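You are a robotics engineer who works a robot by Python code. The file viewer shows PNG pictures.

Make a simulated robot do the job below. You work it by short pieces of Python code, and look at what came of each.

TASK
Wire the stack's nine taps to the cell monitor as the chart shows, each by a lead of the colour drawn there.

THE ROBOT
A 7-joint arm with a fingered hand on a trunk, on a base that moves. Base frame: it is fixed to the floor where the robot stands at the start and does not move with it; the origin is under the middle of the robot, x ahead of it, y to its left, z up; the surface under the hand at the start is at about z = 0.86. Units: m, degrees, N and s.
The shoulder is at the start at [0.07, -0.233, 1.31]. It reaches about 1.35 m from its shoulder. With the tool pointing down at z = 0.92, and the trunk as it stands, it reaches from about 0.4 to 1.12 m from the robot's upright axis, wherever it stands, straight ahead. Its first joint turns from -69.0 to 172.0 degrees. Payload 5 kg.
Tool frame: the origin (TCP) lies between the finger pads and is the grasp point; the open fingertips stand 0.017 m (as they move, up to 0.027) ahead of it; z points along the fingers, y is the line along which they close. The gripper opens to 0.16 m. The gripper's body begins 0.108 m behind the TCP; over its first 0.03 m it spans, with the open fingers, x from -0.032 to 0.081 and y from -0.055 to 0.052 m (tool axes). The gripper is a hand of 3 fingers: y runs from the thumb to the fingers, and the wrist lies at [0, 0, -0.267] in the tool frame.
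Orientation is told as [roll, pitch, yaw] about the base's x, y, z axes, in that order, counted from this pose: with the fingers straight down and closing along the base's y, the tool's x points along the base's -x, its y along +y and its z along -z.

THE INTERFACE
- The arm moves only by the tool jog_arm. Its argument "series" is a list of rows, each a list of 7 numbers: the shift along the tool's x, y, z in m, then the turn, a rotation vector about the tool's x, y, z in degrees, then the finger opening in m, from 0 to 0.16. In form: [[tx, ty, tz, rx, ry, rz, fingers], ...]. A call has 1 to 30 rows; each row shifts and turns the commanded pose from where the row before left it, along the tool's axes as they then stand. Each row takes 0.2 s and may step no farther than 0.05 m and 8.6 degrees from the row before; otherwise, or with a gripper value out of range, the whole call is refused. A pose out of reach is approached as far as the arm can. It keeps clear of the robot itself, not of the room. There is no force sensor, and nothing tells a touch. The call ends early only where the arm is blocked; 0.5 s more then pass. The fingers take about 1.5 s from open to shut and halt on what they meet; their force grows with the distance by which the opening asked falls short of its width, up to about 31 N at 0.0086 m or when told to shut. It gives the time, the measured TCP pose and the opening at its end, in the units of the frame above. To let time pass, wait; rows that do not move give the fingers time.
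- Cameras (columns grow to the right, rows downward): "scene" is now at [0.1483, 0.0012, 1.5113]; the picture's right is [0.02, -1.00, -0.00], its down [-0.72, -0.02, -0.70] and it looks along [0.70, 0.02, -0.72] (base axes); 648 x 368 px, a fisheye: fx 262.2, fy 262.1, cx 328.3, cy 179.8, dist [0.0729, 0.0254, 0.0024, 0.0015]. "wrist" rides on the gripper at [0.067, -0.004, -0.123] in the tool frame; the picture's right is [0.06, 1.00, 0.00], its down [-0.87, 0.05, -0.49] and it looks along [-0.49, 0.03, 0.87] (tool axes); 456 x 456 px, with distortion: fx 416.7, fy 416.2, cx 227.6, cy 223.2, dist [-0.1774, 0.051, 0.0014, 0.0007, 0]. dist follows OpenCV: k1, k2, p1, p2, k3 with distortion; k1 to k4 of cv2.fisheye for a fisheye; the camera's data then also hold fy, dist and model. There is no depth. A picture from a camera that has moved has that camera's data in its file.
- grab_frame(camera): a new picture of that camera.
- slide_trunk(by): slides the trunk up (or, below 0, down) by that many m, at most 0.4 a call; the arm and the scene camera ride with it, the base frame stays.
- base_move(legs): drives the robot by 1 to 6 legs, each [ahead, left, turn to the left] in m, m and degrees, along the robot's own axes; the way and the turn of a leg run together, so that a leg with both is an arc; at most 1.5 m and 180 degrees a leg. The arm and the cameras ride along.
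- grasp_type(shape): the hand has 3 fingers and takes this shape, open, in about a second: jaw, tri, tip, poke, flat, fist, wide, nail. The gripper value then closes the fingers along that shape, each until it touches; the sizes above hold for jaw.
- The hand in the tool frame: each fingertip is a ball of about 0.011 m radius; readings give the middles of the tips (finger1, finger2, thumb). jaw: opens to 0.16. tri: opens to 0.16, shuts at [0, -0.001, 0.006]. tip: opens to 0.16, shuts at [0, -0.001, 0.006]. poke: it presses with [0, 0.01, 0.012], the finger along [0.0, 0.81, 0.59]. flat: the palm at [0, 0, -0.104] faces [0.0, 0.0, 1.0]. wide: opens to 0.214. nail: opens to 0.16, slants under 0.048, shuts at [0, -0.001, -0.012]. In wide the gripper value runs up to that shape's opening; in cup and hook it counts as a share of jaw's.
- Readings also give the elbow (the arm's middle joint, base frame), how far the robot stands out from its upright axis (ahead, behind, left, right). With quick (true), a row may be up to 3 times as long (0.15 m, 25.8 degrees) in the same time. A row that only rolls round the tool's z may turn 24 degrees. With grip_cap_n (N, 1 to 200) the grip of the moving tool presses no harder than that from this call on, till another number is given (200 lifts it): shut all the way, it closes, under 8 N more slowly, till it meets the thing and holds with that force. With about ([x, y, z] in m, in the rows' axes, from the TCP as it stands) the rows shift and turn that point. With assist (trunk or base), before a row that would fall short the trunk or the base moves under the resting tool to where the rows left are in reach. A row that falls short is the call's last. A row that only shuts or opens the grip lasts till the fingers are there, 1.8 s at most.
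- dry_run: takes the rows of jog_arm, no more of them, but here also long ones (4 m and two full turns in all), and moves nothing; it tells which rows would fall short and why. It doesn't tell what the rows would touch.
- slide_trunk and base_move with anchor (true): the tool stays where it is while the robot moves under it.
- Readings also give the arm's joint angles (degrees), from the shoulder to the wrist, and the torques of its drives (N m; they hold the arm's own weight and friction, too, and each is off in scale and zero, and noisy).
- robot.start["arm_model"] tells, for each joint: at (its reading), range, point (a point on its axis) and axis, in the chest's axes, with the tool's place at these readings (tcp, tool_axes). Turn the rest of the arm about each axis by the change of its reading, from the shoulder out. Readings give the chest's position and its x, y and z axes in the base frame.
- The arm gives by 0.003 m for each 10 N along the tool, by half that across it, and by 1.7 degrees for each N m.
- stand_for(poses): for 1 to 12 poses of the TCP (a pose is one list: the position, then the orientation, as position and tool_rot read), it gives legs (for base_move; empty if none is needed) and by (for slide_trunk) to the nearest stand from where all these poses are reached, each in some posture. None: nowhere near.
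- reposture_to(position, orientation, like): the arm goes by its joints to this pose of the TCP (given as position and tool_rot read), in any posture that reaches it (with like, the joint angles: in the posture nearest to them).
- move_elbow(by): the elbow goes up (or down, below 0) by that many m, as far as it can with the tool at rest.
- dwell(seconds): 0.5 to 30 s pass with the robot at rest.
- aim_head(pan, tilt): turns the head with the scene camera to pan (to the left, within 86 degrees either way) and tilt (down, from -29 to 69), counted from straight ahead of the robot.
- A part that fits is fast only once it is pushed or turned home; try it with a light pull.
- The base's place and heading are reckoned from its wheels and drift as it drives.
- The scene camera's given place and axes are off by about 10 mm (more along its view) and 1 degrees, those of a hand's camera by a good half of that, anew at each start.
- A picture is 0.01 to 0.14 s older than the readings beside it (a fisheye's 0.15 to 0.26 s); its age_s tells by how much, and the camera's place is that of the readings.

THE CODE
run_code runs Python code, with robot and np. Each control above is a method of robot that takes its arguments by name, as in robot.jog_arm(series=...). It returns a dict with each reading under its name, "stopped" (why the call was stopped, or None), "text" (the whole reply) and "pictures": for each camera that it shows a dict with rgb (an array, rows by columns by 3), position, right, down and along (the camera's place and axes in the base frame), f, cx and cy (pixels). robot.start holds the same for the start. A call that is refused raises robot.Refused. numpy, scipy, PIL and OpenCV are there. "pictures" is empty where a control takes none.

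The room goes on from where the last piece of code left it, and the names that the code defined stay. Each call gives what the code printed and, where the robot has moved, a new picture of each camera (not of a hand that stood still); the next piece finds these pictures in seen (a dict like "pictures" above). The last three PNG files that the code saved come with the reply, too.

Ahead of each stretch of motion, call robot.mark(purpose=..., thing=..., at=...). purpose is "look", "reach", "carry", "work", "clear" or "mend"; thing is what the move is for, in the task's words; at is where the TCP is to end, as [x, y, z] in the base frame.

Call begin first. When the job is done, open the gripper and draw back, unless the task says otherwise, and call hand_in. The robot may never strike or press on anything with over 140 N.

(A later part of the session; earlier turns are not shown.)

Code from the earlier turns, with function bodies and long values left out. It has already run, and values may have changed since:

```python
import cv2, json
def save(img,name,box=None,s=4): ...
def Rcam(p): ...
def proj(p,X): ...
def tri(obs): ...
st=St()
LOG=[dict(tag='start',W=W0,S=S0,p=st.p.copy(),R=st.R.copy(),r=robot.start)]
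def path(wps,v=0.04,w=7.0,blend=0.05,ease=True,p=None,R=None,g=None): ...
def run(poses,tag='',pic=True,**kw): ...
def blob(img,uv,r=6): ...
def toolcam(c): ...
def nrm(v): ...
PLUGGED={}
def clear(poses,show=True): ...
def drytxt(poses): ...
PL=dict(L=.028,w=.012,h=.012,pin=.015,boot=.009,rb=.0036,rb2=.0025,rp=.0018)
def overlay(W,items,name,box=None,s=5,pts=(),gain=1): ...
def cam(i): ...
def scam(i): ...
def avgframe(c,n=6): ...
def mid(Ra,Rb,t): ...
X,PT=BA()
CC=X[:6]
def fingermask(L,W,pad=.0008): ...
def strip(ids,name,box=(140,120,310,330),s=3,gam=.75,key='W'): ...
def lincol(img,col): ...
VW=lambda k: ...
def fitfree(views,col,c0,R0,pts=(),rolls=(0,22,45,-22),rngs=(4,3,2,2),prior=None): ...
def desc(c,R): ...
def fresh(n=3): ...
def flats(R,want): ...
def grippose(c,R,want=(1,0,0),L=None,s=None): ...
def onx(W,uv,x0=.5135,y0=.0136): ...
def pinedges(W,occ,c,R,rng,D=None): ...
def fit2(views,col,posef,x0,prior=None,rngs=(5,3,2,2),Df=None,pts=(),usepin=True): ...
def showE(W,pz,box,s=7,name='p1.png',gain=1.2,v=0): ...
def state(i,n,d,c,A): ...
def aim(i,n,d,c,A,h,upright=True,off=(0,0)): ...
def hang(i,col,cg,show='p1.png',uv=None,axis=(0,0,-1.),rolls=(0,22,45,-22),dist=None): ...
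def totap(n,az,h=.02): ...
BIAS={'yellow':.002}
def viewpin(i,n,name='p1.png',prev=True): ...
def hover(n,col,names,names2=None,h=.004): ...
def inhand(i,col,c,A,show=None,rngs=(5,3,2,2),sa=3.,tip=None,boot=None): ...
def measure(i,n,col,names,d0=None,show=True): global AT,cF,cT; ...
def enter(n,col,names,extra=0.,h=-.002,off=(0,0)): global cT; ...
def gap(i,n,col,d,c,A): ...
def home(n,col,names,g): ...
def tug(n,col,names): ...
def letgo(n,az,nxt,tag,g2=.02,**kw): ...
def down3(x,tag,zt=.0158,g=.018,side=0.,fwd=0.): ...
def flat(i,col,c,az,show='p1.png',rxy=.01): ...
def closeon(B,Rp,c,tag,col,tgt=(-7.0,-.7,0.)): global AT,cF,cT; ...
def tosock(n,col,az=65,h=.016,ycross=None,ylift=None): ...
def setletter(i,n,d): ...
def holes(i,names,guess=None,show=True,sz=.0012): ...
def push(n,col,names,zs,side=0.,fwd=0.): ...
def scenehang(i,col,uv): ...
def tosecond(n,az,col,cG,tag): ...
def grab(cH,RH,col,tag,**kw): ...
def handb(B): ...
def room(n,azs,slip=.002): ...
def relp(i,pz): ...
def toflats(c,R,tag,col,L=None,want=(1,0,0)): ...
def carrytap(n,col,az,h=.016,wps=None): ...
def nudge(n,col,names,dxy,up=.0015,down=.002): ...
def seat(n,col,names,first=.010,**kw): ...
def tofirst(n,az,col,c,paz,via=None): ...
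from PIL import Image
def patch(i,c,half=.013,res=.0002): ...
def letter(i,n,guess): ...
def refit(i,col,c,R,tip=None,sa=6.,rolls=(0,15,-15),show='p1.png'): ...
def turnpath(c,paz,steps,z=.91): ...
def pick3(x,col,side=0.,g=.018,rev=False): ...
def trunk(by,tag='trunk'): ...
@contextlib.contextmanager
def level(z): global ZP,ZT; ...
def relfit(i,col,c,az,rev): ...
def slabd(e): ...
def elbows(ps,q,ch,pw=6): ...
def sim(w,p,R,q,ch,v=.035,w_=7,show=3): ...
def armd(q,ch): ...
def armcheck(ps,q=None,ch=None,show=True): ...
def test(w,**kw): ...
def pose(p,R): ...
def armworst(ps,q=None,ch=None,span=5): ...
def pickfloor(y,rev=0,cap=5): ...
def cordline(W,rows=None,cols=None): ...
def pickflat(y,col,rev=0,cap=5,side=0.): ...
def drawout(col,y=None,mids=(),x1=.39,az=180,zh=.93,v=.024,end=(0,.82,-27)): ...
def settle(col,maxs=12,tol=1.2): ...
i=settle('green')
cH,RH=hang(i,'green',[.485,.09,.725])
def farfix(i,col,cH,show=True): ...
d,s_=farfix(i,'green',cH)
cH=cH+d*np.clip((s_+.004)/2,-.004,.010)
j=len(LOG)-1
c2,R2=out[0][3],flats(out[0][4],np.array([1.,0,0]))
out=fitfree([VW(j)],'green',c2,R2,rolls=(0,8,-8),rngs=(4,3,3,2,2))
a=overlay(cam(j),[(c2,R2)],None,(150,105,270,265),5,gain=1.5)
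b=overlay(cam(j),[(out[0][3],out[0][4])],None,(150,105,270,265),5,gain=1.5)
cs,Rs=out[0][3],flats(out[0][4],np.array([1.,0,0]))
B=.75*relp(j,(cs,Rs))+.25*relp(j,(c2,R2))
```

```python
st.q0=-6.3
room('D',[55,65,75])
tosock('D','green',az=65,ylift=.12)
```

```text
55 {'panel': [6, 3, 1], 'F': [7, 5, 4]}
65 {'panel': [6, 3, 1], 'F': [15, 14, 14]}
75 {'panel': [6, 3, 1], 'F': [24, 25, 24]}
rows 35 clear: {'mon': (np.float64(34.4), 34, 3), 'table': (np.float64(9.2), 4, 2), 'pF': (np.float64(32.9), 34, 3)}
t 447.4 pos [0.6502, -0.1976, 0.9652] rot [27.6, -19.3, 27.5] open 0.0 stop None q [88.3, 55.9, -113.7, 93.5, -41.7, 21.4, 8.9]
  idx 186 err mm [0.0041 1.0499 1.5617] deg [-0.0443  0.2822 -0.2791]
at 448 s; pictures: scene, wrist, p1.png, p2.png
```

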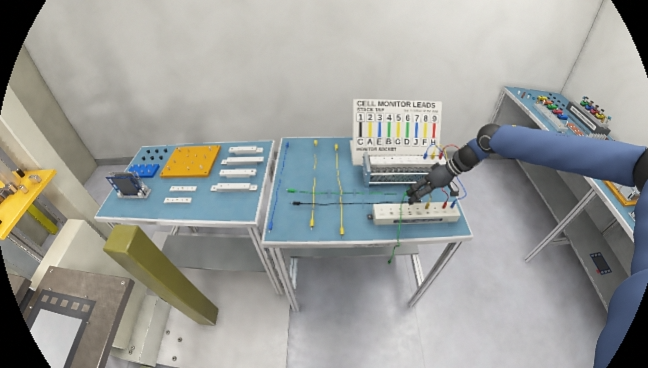

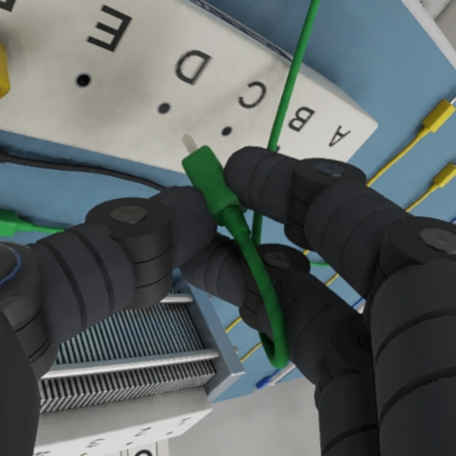

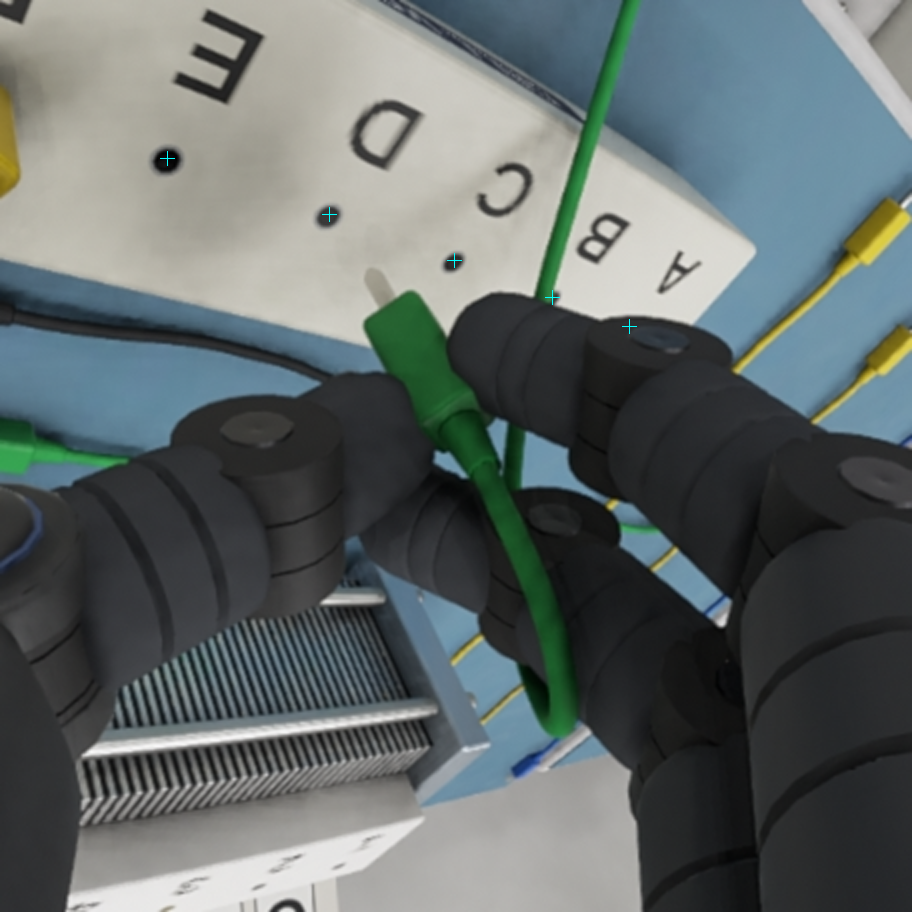

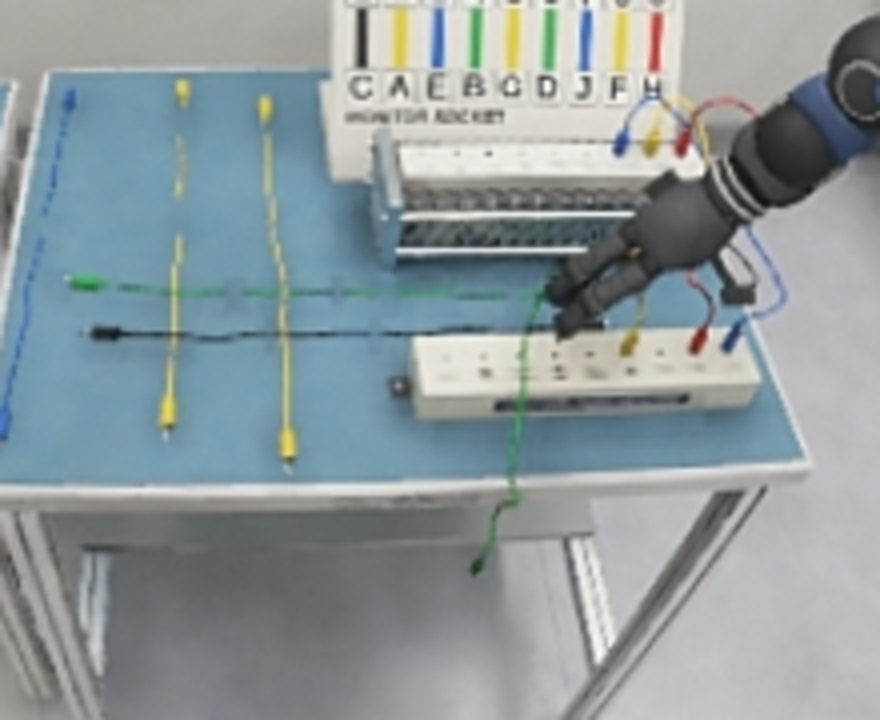

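```python
hover('D','green','EDC','ED')
i=len(LOG)-1;setletter(i,'D',st.d)
```

```text
E [83.  79.9] area 132 contrast 156
   D [163.6 107.9] area 96 contrast 134
   C [226.3 130.8] area 66 contrast 149
  offset mm [ 0.54  0.07 -0.09] res [[-0.1, 0.1], [0.1, 0.1], [0.0, -0.2]]
in hand 0.14 [61] [10.4  2.4  9.8] axis [ 0.303 -0.403  0.864] turn [ 0.  -2.9  0.7] tip [19.  -9.  34.3] balls [[-6.5, 13.1, 1.3], [-4.8, -14.7, 0.4]]
tip-hole mm [-0.3  2.6 17.9] tilt deg [0.4 2.9]
rows 3 clear: {'mon': (np.float64(21.0), 2, 3), 'pF': (np.float64(25.3), 2, 3)}
t 448.8 pos [0.6526, -0.1984, 0.9506] rot [25.2, -17.7, 28.4] open 0.0 stop None q [88.1, 54.5, -114.2, 93.0, -42.9, 19.3, 9.1]
  idx 187 err mm [1.856  0.7923 0.7103] deg [ 0.1014  0.2336 -0.1538]
   E [100.5 101.2] area 137 contrast 156
   D [183.2 130.5] area 103 contrast 131
  offset mm [ 0.79  0.2  -0.36] res [[-0.2, 0.1], [0.2, -0.1]]
in hand 0.16 [61] [10.5  2.4  9.5] axis [ 0.302 -0.401  0.865] turn [ 0.1 -0.2  0.1] tip [19.  -9.  34.1] balls [[-6.3, 13.1, 1.5], [-4.7, -14.7, 0.7]]
tip-hole mm [-0.1 -1.1  4. ] tilt deg [-0.1  0.3]
letter at [-20.8  -1.4   0. ] area 71
at 449 s; pictures: scene, wrist, p1.png
```

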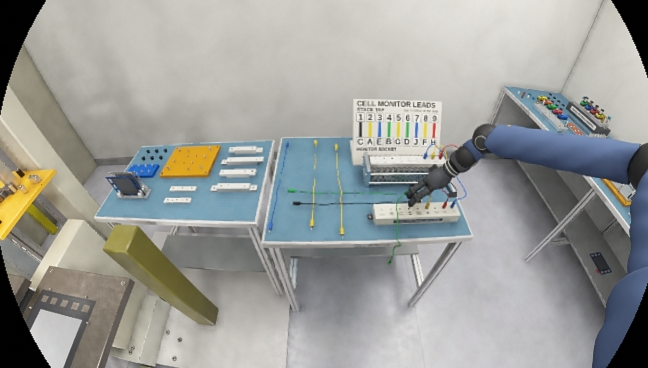

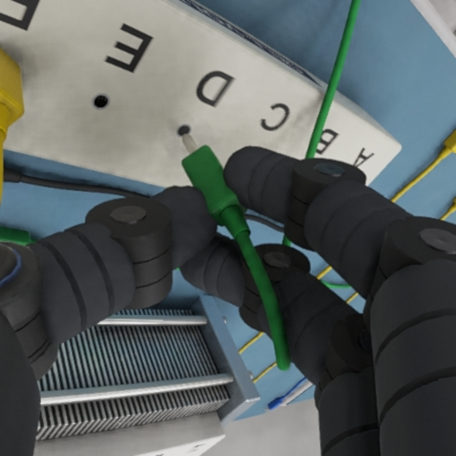

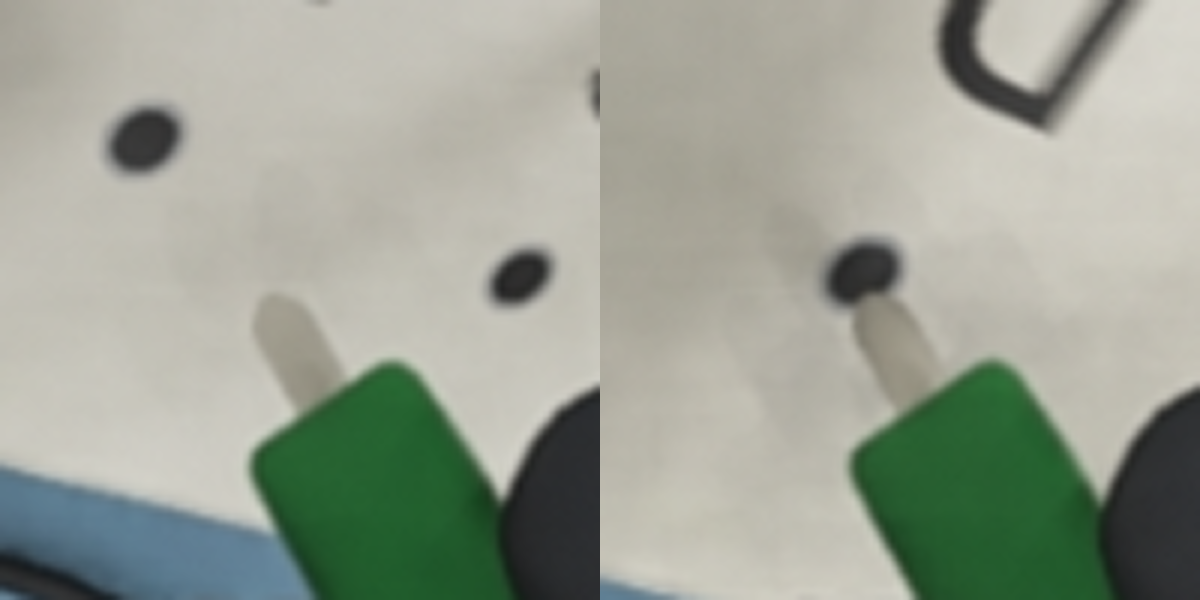

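```python
enter('D','green','E')
```

```text
tip-hole mm [-0.1 -1.1  4. ] tilt deg [-0.1  0.3]
move [ 0.1  1.1 -6. ]
t 449.8 pos [0.6521, -0.197, 0.9435] rot [25.2, -17.6, 28.4] open 0.0 stop None q [87.6, 54.2, -114.2, 92.7, -42.6, 19.1, 9.0]
  idx 188 err mm [ 1.2211  1.0882 -0.3407] deg [ 0.0537  0.3215 -0.154 ]
   E [ 99.4 108.5] area 134 contrast 138
  offset mm [ 0.56 -0.28  0.  ] res [[0.0, -0.0]]
in hand 0.16 [62] [10.8  2.2  9.3] axis [ 0.312 -0.408  0.858] turn [ 0.1  0.8 -0.1] tip [19.6 -9.3 33.7] balls [[-6.4, 13.1, 1.8], [-4.6, -14.7, 1.0]]
[[0.0148, 0.0162, 0.0071], [-0.0149, 0.0018, 0.003], [0.0003, -0.0073, 0.0032]] [44.87, 2.61, 11.66, -0.75, 2.38, 0.51, 0.52]
at 450 s; pictures: scene, wrist, p1.png
```

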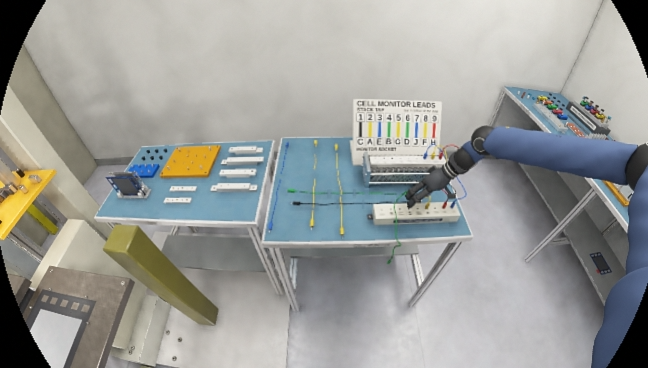

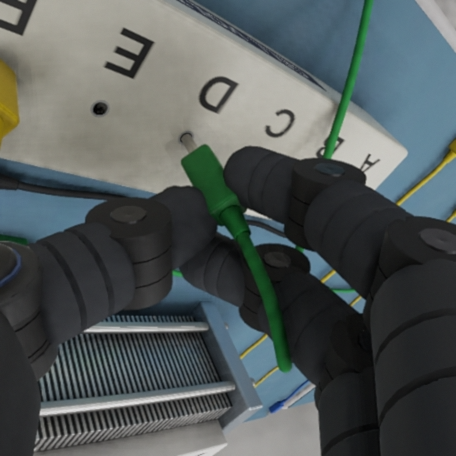

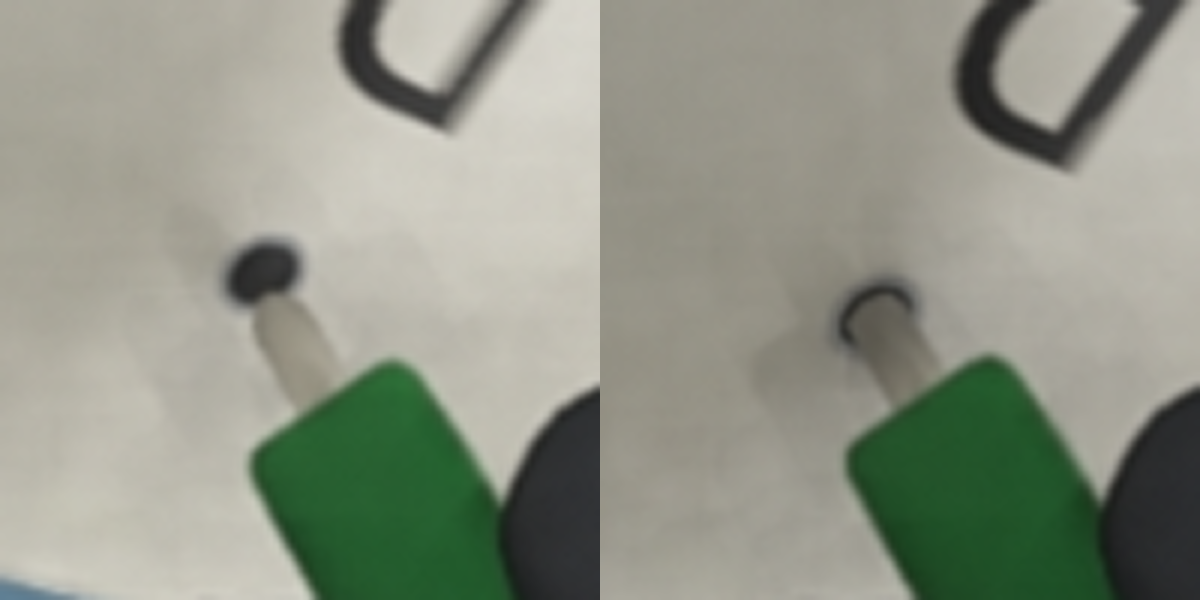

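```python
g=seat('D','green','E',first=.010);print(g)
```

```text
t 450.8 pos [0.6526, -0.1961, 0.936] rot [25.3, -17.7, 28.3] open 0.0 stop None q [86.9, 53.9, -114.1, 92.0, -42.3, 19.2, 8.6]
  idx 189 err mm [1.7211 1.9882 2.1593] deg [ 0.1853  0.2789 -0.2232]
[[0.0148, 0.0162, 0.0071], [-0.0149, 0.0018, 0.003], [0.0003, -0.0073, 0.0032]] [41.52, 5.07, 9.23, -2.72, 2.02, -0.27, 0.26]
gap mm 7.2 tilt [0.8 0.7] lat [ 0.2 -0.4] 0.15 [37] 16
t 451.6 pos [0.652, -0.1971, 0.9278] rot [25.4, -17.8, 28.3] open 0.0012 stop None q [86.4, 53.7, -113.8, 91.3, -42.2, 19.5, 8.2]
  idx 190 err mm [1.1211 0.9882 9.5463] deg [ 0.3166  0.2363 -0.1924]
[[0.0145, 0.0186, 0.0063], [-0.0146, 0.0033, 0.0031], [-0.0003, -0.0052, 0.002]] [30.39, 1.26, 2.99, -0.15, 0.72, -1.76, 0.11]
gap mm 1.0 tilt [0.6 0.4] lat [ 0.  -0.3] 0.09 [37] 16
t 452.3 pos [0.652, -0.1974, 0.929] rot [25.1, -17.6, 28.3] open 0.0003 stop None q [86.6, 54.0, -113.6, 92.0, -42.7, 19.0, 8.4]
  idx 191 err mm [ 1.1211  0.6882 -0.3   ] deg [-0.0297  0.2761 -0.2844]
[46.46, 2.69, 12.2, -0.66, 2.87, 0.62, 0.35]
gap mm 0.9 tilt [-0.   0.3] lat [ 0.1 -0.3] 0.11 [35] 16
0.0009021782391732203
at 452 s; pictures: scene, wrist, p2.png, p1.png
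```

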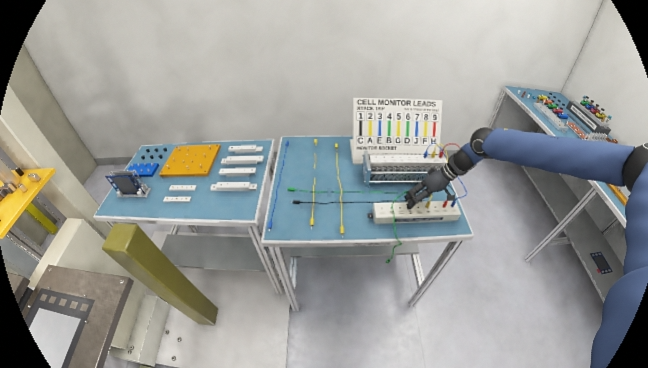

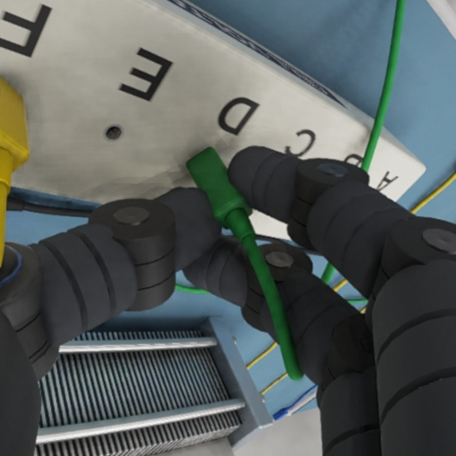

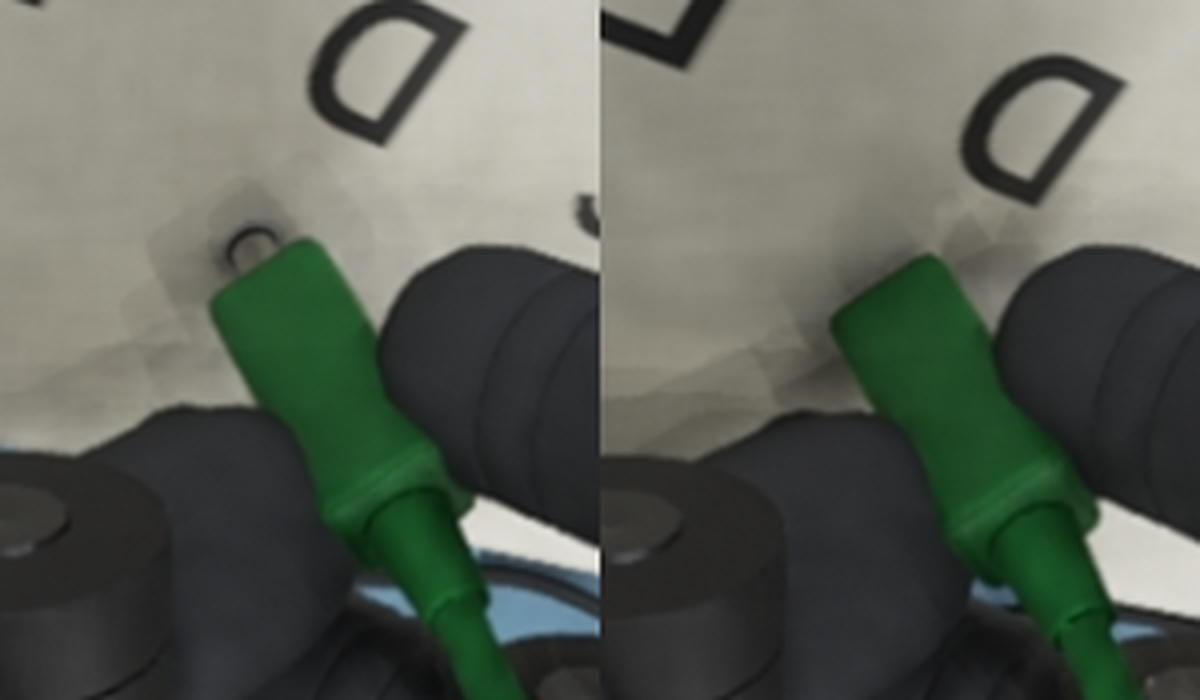

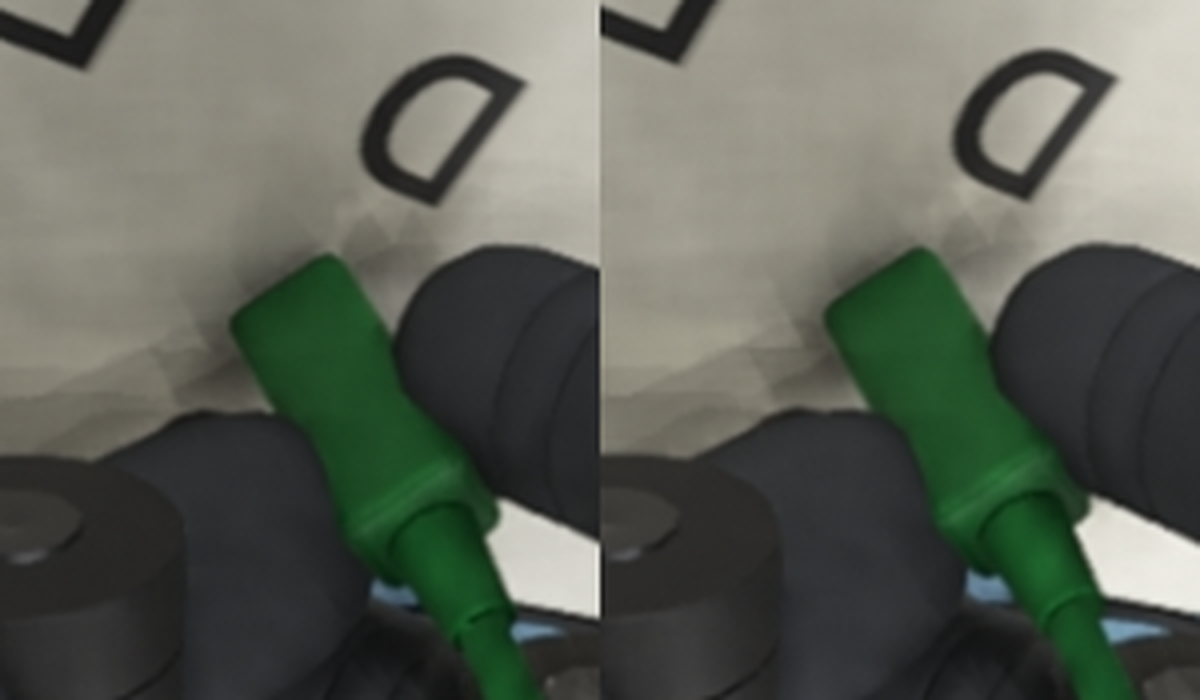

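```python
k0=len(LOG)-1;z0=LOG[k0-1]['pc'][2]-.003;p=st.p.copy()
r=run([(np.r_[p[:2],z],st.R,0) for z in(p[2]-.005,p[2]-.010,z0)],'Dpush2');i=fresh();print(r['fingertips'],r['joint torques'])
for k in (k0-1,k0,i):
    d,_=holes(k,'E',st.d,show=False,sz=.0003);d2,_=holes(k,'@D',st.d);print(k,np.round(d*1e3,2),np.round(d2*1e3,2));gap(k,'D','green',d,*st.cA);gap(k,'D','green',d2,*st.cA)
strip([k0-1,i],'p2.png',box=(130,85,280,260),s=4,gam=1)
```

```text
t 453.2 pos [0.6533, -0.1978, 0.9255] rot [25.6, -17.7, 28.3] open 0.0012 stop None q [85.9, 53.7, -113.4, 91.1, -42.3, 19.5, 8.0]
  idx 192 err mm [ 2.4211  0.2882 10.2463] deg [ 0.4365  0.415  -0.1316]
[[0.0153, 0.0171, 0.0083], [-0.0146, 0.0033, 0.0031], [0.0001, -0.0045, 0.0011]] [30.76, 0.11, 1.23, 0.27, 0.28, -1.56, 0.08]
   letter area 84 of 71
190 [0.12 0.34 0.  ] [0.49 1.15 0.  ]
gap mm 1.0 tilt [0.6 0.4] lat [ 0.  -0.3] 0.09 [37] 16
gap mm 0.2 tilt [0.6 0.3] lat [ 0.  -0.5] 0.1 [36] 16
   letter area 83 of 71
191 [-0.48  0.03 -0.  ] [0.02 0.76 0.  ]
gap mm 0.9 tilt [-0.   0.3] lat [ 0.1 -0.3] 0.11 [35] 16
gap mm 0.1 tilt [0.1 0.2] lat [-0.  -0.4] 0.12 [35] 16
   letter area 85 of 71
192 [0.08 0.35 0.  ] [0.38 1.13 0.  ]
gap mm 0.7 tilt [ 0.6 -0.1] lat [-0.1 -0.1] 0.12 [29] 13
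gap mm -0.1 tilt [ 0.2 -0.2] lat [-0.1 -0.2] 0.11 [28] 13
at 453 s; pictures: scene, wrist, p2.png
```

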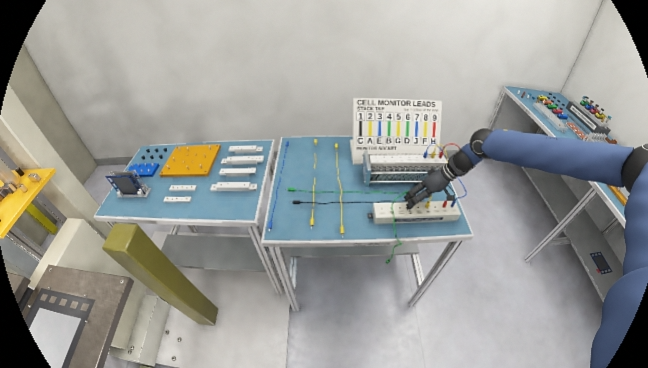

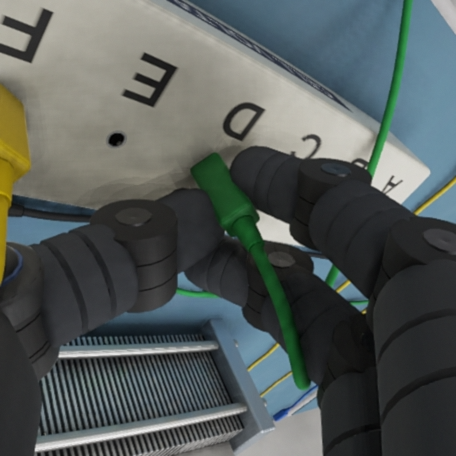

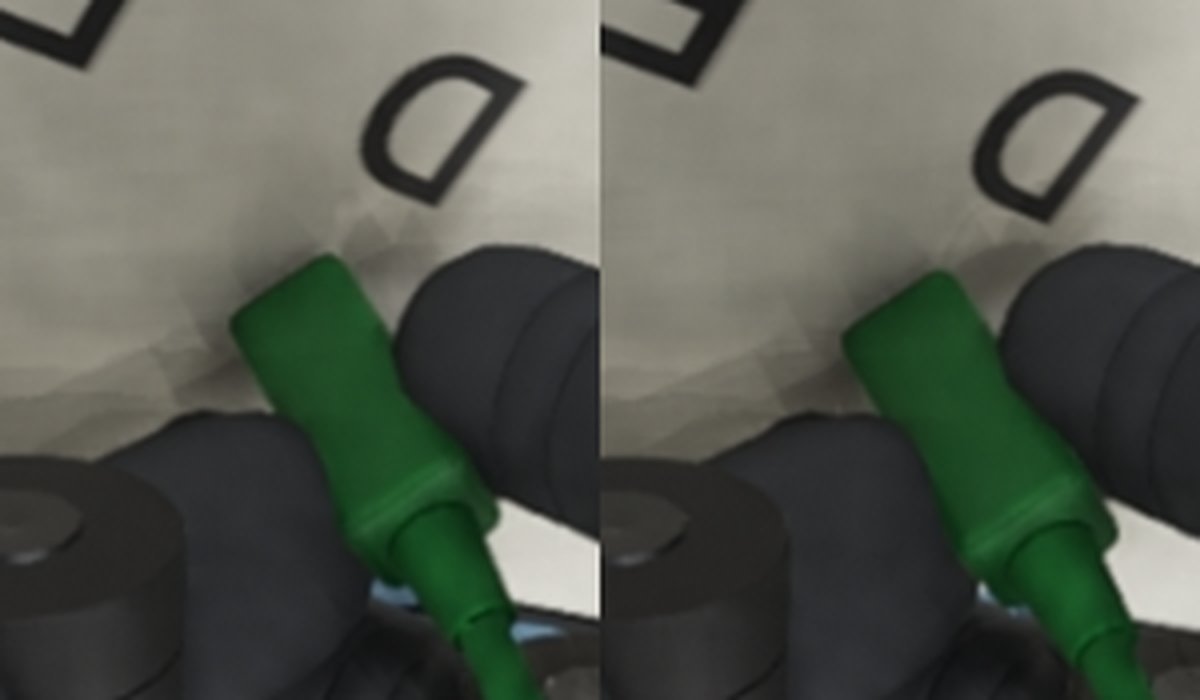

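```python
ims=[]
for k in (187,188,189):
    d,_=holes(k,'E',st.d,show=False,sz=.0003);d2,_=holes(k,'@D',st.d);t=np.linspace(0,6.283,17)[:-1];ring=np.c_[np.cos(t),np.sin(t),0*t]*.0024
    W=cam(k);u=proj(W,PT['D']+d)[0].astype(int);box=(u[0]-15,u[1]-15,u[0]+15,u[1]+15)
    ims.append(np.concatenate([overlay(W,[],None,box,14,pts=list(PT['D']+dd+ring)) for dd in(d,d2)],0));print(k,np.round(d*1e3,2),np.round(d2*1e3,2))
Image.fromarray(np.concatenate(ims,1)).save('p1.png')
letter(192,'D',PT['D']+st.loff);a=st.lw;letter(187,'D',PT['D']+st.loff);Image.fromarray((np.concatenate([st.lw,a],1)*255).astype(np.uint8)).resize((666,333)).save('p2.png')
```

```text
letter area 71 of 71
187 [0.57 0.07 0.  ] [0.79 0.2  0.  ]
   letter area 80 of 71
188 [ 0.56 -0.28  0.  ] [0.63 0.33 0.  ]
   letter area 81 of 71
189 [-1.18 -0.83 -0.  ] [-0.56 -0.68  0.  ]
at 453 s; pictures: p1.png, p2.png
```

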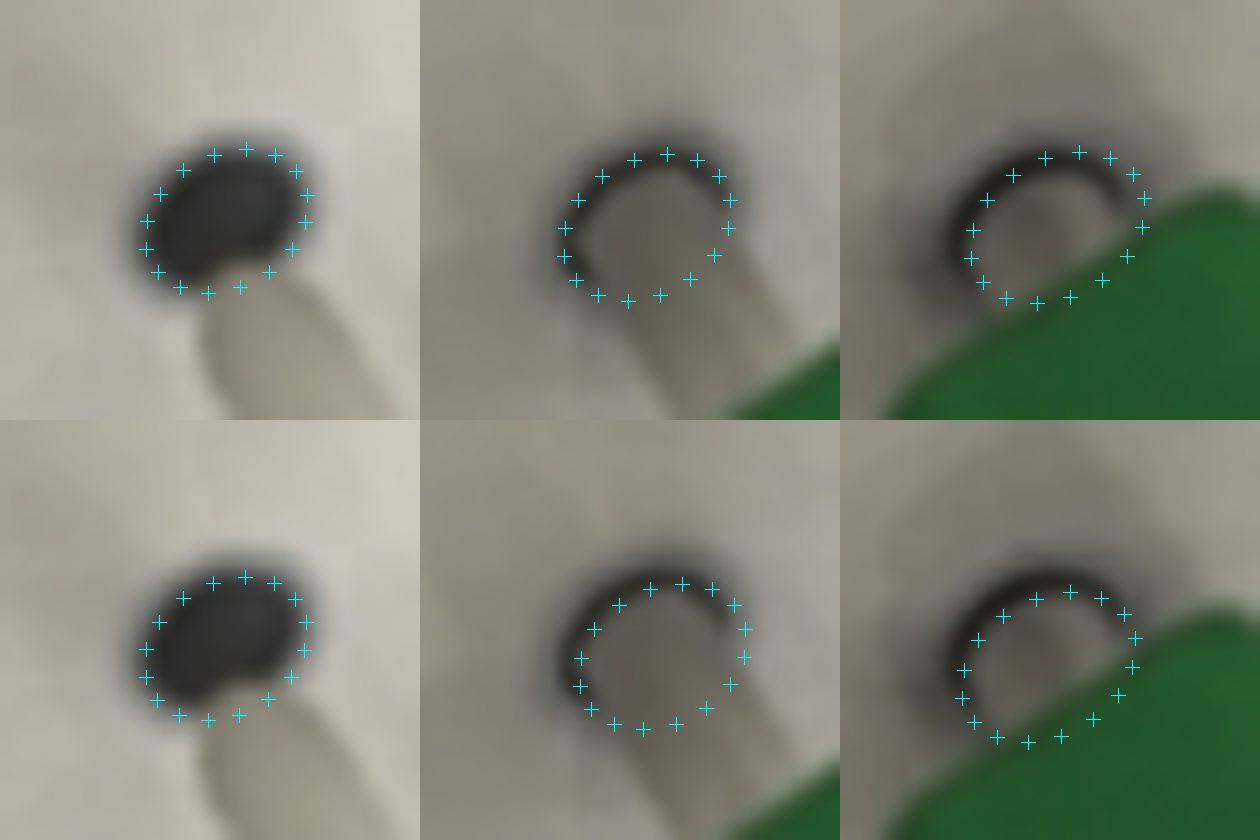

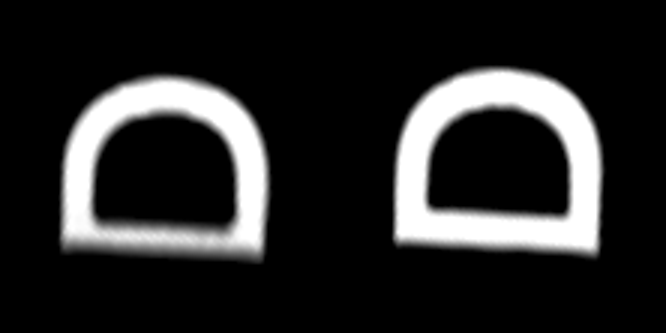

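```python
cG=scenehang(len(LOG)-1,'green',(389,261))
def viewat(p,R):
    T=toolcam(CC);W=dict(T);W['position']=p+R@T['position'];W['right'],W['down'],W['along']=R@T['right'],R@T['down'],R@T['along'];return W
def sightings(ps,names):
    occ=fingermask({'r':{'fingertips':[[.015,.03,.006],[-.015,.03,.006],[0,-.031,.004]]}},None,.002)
    for k,(p,R,g) in enumerate(ps):
        W=viewat(p,R);o=[]
        for n in names:
            v=PT[n]-W['position'];c=Rcam(W).T@v
            if c[2]<=0 or np.hypot(c[0],c[1])>.9*c[2]: continue
            u=proj(W,PT[n])[0]
            if (u>5).all() and (u<451).all() and not occ[int(u[1]),int(u[0])]: o.append((n,int(np.degrees(np.arcsin(-v[2]/np.linalg.norm(v)))),round(np.linalg.norm(v),2),u.astype(int).tolist()))
        print(k,np.round(p,2),o)
Rg=np.array([[0,0,-1.],[0,1,0],[1,0,0]]).T;pg,Rh,Rp=grippose(cG,Rg);pre=pg+[-.055,0,.025];R=st.R;pb=st.p+[0,0,.009]-R[:,2]*.05+R[:,0]*.015+[0,0,.008]
ps=path([((.50,pb[1]-.005,.965),mid(R,Rh,.3),.038),((.415,(pb[1]+pre[1])/2,.85),mid(R,Rh,.7),.038),(pre,Rh,.038)],v=.037,w=7,blend=.04,p=pb,R=R);sightings(ps,'DFHJ')
```

```text
hanging plug near [[388. 260.]] [ 0.4991 -0.1242  0.7414]
0 [ 0.62 -0.23  0.97] [('D', 44, np.float64(0.21), [187, 175]), ('F', 53, np.float64(0.18), [45, 142])]
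1 [ 0.58 -0.23  0.97] [('D', 39, np.float64(0.23), [167, 220])]
2 [ 0.55 -0.23  0.97] [('D', 34, np.float64(0.25), [159, 258])]
3 [ 0.51 -0.23  0.96] [('D', 29, np.float64(0.28), [160, 289])]
4 [ 0.49 -0.23  0.95] [('D', 24, np.float64(0.29), [167, 322]), ('F', 24, np.float64(0.28), [58, 340])]
5 [ 0.47 -0.21  0.92] [('D', 17, np.float64(0.3), [177, 361]), ('F', 18, np.float64(0.3), [72, 385])]
6 [ 0.45 -0.2   0.89] [('D', 11, np.float64(0.31), [191, 398]), ('F', 11, np.float64(0.32), [91, 425])]
7 [ 0.43 -0.19  0.87] [('D', 6, np.float64(0.33), [209, 430])]
8 [ 0.42 -0.17  0.84] []
9 [ 0.43 -0.16  0.82] []
10 [ 0.44 -0.14  0.79] []
11 [ 0.45 -0.13  0.78] []
at 453 s; pictures: none, as the robot has not moved
```

```python
def tosecond(n,az,col,cG,tag,peek=True):
    Rg=np.array([[0,0,-1.],[0,1,0],[1,0,0]]).T;pg,Rh,Rp=grippose(cG,Rg);pre=pg+[-.055,0,.025]
    p=LOG[-1]['p']*[0,0,1]+st.p*[1,1,0]+[0,0,.0006];R=st.R;pb=p-R[:,2]*.05+R[:,0]*.015+[0,0,.008]
    robot.mark(purpose="clear",thing="the %s plug in socket %s"%(col,n),at=list(pb))
    ps=([((st.p+p)/2,R,0.)] if p[2]-st.p[2]>.004 else [])+[(p,R,.012)]+path([(p-R[:,2]*.012+R[:,0]*.004+[0,0,.002],R,.018),(pb,R,.03)],v=.018,p=p,g=.012,blend=.008)
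    run(ps,n+'rel');PLUGGED[n]=az;k=len(LOG)-1
    robot.mark(purpose="reach",thing="the %s lead's other plug, hanging at the edge"%col,at=list(pg))
    ps=path([((.50,pb[1]-.005,.965),mid(R,Rh,.3),.038),((.415,(pb[1]+pre[1])/2,.85),mid(R,Rh,.7),.038),(pre,Rh,.038)],v=.037,w=7,blend=.04)
    b=clear(ps);assert 'every row' in drytxt(ps) and min(v[0] for v in b.values())>.004
    if peek:
        j=int(np.argmin([abs(a[0][2]-.885) for a in ps]));run(ps[:j+1],n+'side');st.side=fresh(5);ps=ps[j+1:]
    run(ps,tag);i=fresh();strip([k],'p2.png',box=(60,60,340,340),s=2,gam=1);return hang(i,col,cG)
cH,RH=tosecond('D',65,'green',cG,'g1pre2')
W=cam(st.side);u=proj(W,np.array([PT['D'],PT['F']])).astype(int);print(u)
save(W['rgb'],'p3.png',(max(u[1,0]-30,0),u[0,1]-25,u[0,0]+40,min(u[1,1]+45,456)),7)
```

```text
t 455.0 pos [0.6373, -0.2274, 0.9717] rot [25.2, -17.7, 28.3] open 0.0322 stop None q [90.5, 57.9, -114.2, 95.1, -45.4, 20.4, 7.9]
  idx 193 err mm [ 1.0362  2.7247 -0.9365] deg [ 0.1016  0.2335 -0.2538]
rows 12 clear: {'mon': (np.float64(36.7), 1, 3), 'table': (np.float64(38.3), 11, 2), 'pF': (np.float64(11.8), 0, 3), 'pD': (np.float64(36.5), 0, 2)}
t 457.0 pos [0.4479, -0.2016, 0.8965] rot [20.3, -23.3, -4.3] open 0.0371 stop None q [76.1, 72.3, -116.3, 126.5, -24.6, -26.9, 32.3]
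  idx 194 err mm [ 0.341  -0.9757  2.4496] deg [-0.0778  0.3614 -0.4161]
t 459.0 pos [0.4462, -0.1309, 0.7815] rot [19.7, -29.3, -31.7] open 0.0371 stop None q [60.3, 54.7, -118.0, 121.8, -2.6, -61.0, 45.3]
  idx 195 err mm [-0.4942 -2.6165 -0.0023] deg [0.1763 0.2669 0.2219]
   (0.2, [47]) c [ 0.5385 -0.1385  0.6715] droop 77.6 az 9.9 left [0.36 0.93 0.11]
   (0.2, [46]) c [ 0.5383 -0.1385  0.6718] droop 77.7 az 10.7 left [0.36 0.93 0.11]
   (0.21, [46]) c [ 0.538  -0.1384  0.672 ] droop 77.5 az 10.3 left [0.36 0.93 0.11]
[[193 397]
 [ 93 424]]
at 459 s; pictures: scene, wrist, p2.png, p1.png, p3.png
```

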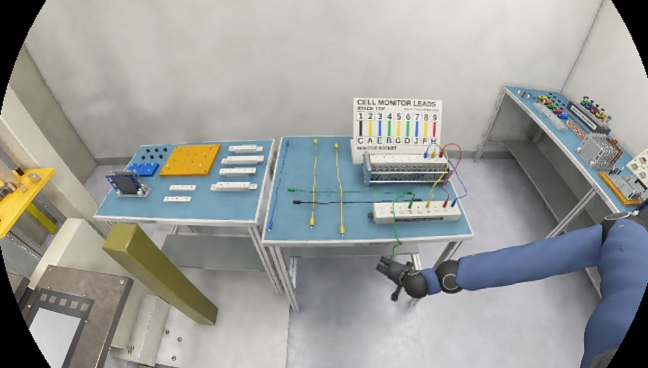

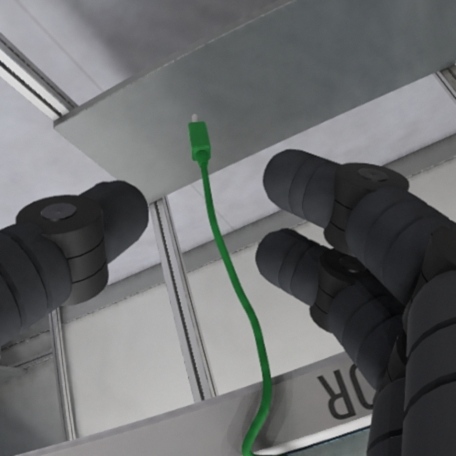

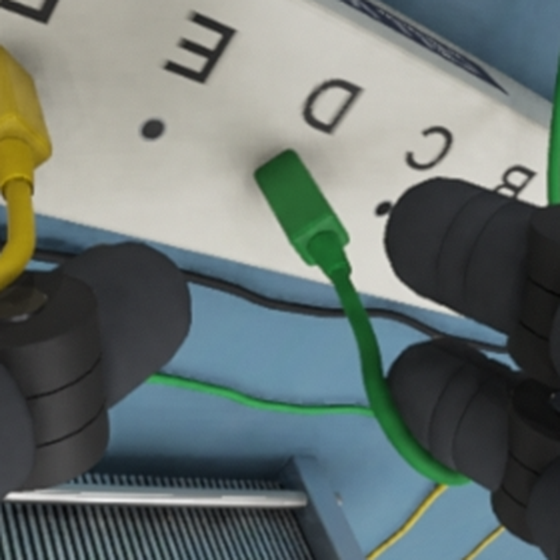

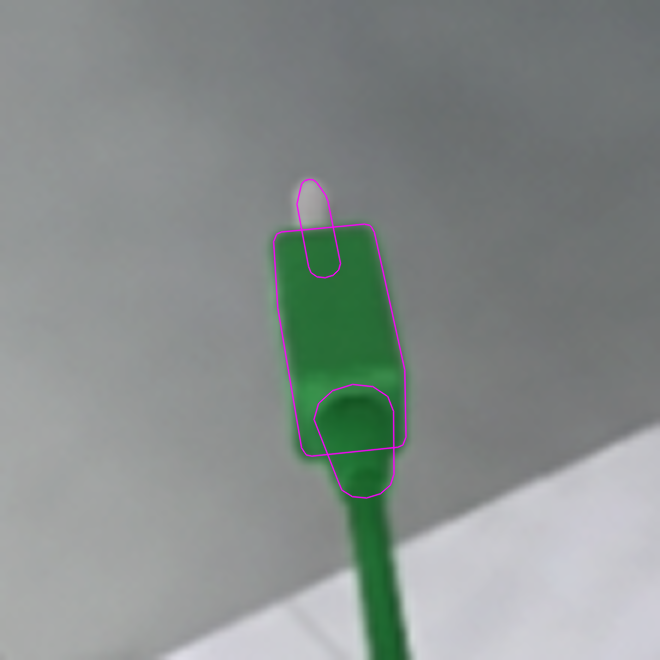

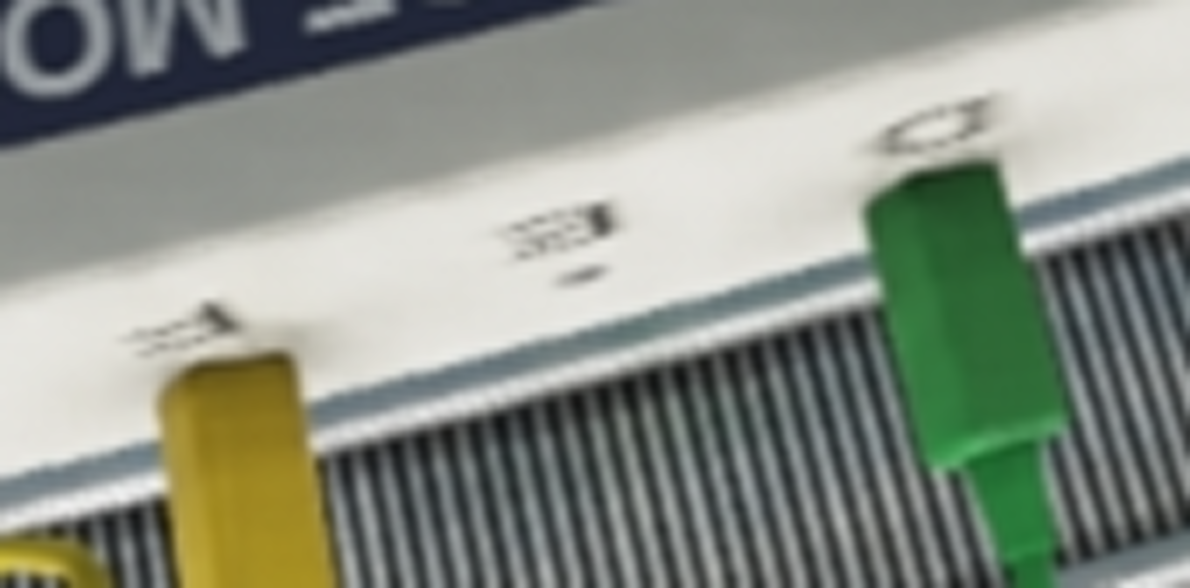

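```python
def seated(n,az,g=0.,d=np.zeros(3)):
    a=np.array([0,0,-1.]);t=np.array([np.cos(np.radians(az)),np.sin(np.radians(az)),0]);return PT[n]+d+[0,0,PL['L']/2+g],np.array([a,np.cross(t,a),t]).T
def sidegap(k,items,ref,refuv=None,name='p3.png',s=8):
    W=dict(cam(k));u=proj(W,PT[ref])[0];b=blob(W['rgb'],u if refuv is None else refuv,4)[0];print('ref off px',np.round(b-u,2));W['cx']+=b[0]-u[0];W['cy']+=b[1]-u[1]
    occ=fingermask(LOG[k],None,.001);ims=[]
    for n,col in items:
        best=None
        for a0 in (0,-12,12):
            x,nn,e=fit2([(W,occ)],col,lambda x:seated(n,x[1],x[0]*1e-3,np.r_[x[2:4],0]*1e-3),[0,PLUGGED[n]+a0,0,0],prior=lambda x:np.tile(x[2:4]/.3,3),rngs=(3,2,2),usepin=False)
            if best is None or e<best[2]: best=(x,nn,e)
        x,nn,e=best;print(n,'gap %.2f az %.0f'%(x[0],x[1]),np.round(x[2:],2),nn,e);uu=proj(W,PT[n]+[0,0,.014])[0].astype(int);uu=np.clip(uu,32,424)
        ims.append(overlay(W,[seated(n,x[1])],None,(uu[0]-24,uu[1]-32,uu[0]+24,uu[1]+32),s))
    Image.fromarray(np.concatenate(ims,1)).save(name)
sidegap(st.side,[('F','yellow'),('D','green')],'E')
i=settle('green');cH,RH=hang(i,'green',cH);print(onx(scam(i),np.array([[388,260.]]),.53))
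```

```text
ref off px [ 1.69 -0.1 ]
F gap -0.05 az 60 [-0.02 -0.43] [32] 0.17
D gap 0.01 az 56 [ 0.01 -0.36] [52] 0.56
spread px 0.1
   (0.17, [47]) c [ 0.5379 -0.1384  0.6721] droop 77.4 az 9.7 left [0.36 0.93 0.11]
   (0.19, [46]) c [ 0.5378 -0.1384  0.6722] droop 77.6 az 10.6 left [0.36 0.93 0.11]
   (0.2, [46]) c [ 0.5369 -0.1383  0.6729] droop 77.4 az 10.4 left [0.35 0.93 0.11]
[[ 0.5379 -0.1418  0.6857]]
at 459 s; pictures: p3.png, p1.png
```

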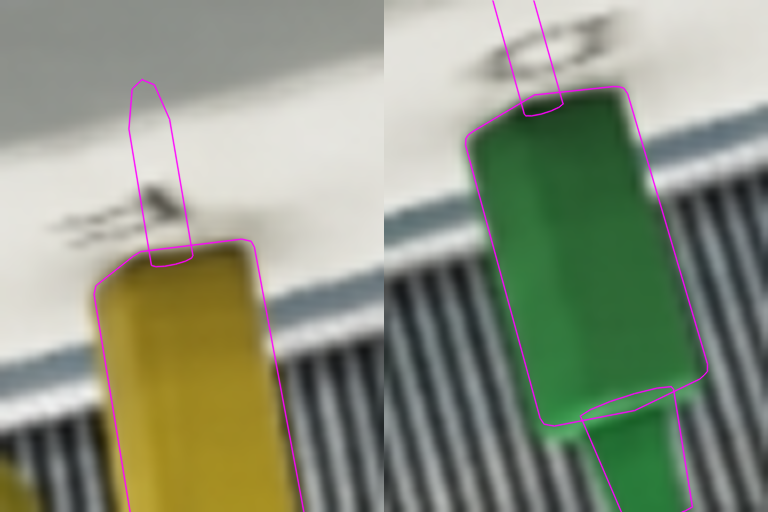

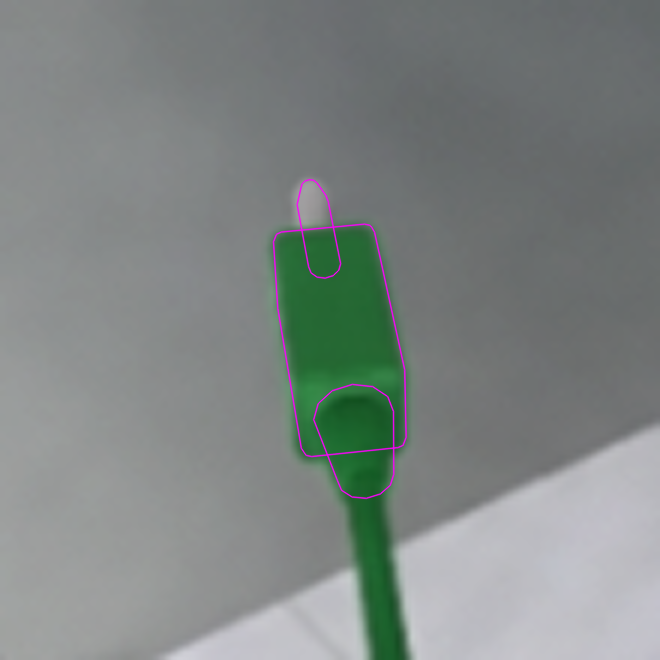

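```python
def toflats(c,R,tag,col,L=None,want=(1,0,0)):
    k=len(LOG)-1;p,Rh,Rp=grippose(c,R,want,L=L);g=st.g
    back=max((p-st.p)@Rp[:,2],0);wp=[(p-Rp[:,2]*.03+Rp[:,1]*.003,Rh,g)] if back>.04 else []
    ps=path(wp+[(p-Rp[:,2]*.01+Rp[:,1]*.002,Rh,g),(p+Rp[:,1]*.002,Rh,g)],v=.018,w=6,blend=.006)
    b=clear(ps);assert b.get('table',[1])[0]>.002;t=drytxt(ps);assert 'every row' in t,t
    run(ps,tag);i=fresh();wv=np.array(want,float)
    o2=fitfree([VW(k),VW(i)],col,c,Rp,rolls=(0,12,-12),rngs=(10,8,6,4,3,3,2,2))[0];c2,R2=o2[3],flats(o2[4],wv);print('two',o2[1:3],desc(c2,R2))
    o=fitfree([VW(i)],col,c2,R2,rolls=(0,8,-8),rngs=(5,3,3,2,2))[0];c1,R1=o[3],flats(o[4],wv);print('one',o[1:3],desc(c1,R1))
    B=.75*relp(i,(c1,R1))+.25*relp(i,(c2,R2));print(np.round(B,1)[[0,2]].tolist());overlay(cam(i),[(c1,R1)],'p2.png',(140,95,290,275),4,gain=1.3)
    st.ok=np.linalg.norm(c1-c2)<.006 and o[1]<.3 and sum(o[2])>75
    return c1,R1,B
def grab(cH,RH,col,tag,**kw):
    c1,R1,B=toflats(cH,RH,tag+'at',col,**kw);m=(B[0]+B[2])/2
    if np.abs(m-[-7,-.7,0]).max()<6.5 and st.ok: closeon(B,R1,c1,tag+'close',col,tgt=(-7.4,-.7,0.))
    else: print('NOT CLOSED',m)
    return c1,R1,B
d,s_=farfix(i,'green',cH)
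cH=cH+d*np.clip(s_/3,-.004,.006);st.q0=-6
robot.mark(purpose="reach",thing="the green lead's other plug",at=list(grippose(cH,RH)[0]))
c1,R1,B=grab(cH,RH,'green','g1b')
```

```text
scene [391.7 255.4] pred [386.6 261.5] along ray mm 58.8 [[-12.9, 10.4], [-2.9, 0.6]]
rows 10 clear: {'table': (np.float64(33.0), 1, 2)}
t 461.5 pos [0.5419, -0.1424, 0.683] rot [33.2, -34.7, -60.8] open 0.0371 stop None q [52.7, 42.7, -119.9, 102.1, 26.6, -66.6, 45.5]
  idx 196 err mm [ 1.1006  0.2653 -0.2601] deg [-0.185   0.0879  0.0028]
two (0.16, [45, 133]) c [ 0.5339 -0.1375  0.6742] droop 76.8 az 10.4 left [0.33 0.94 0.12]
one (0.16, [136]) c [ 0.5314 -0.1361  0.6759] droop 76.7 az 9.5 left [0.38 0.92 0.12]
[[-1.8, 31.7, 14.8], [6.0, -27.9, 4.6]]
NOT CLOSED [2.1106 1.9144 9.7063]
at 461 s; pictures: scene, wrist, p2.png
```

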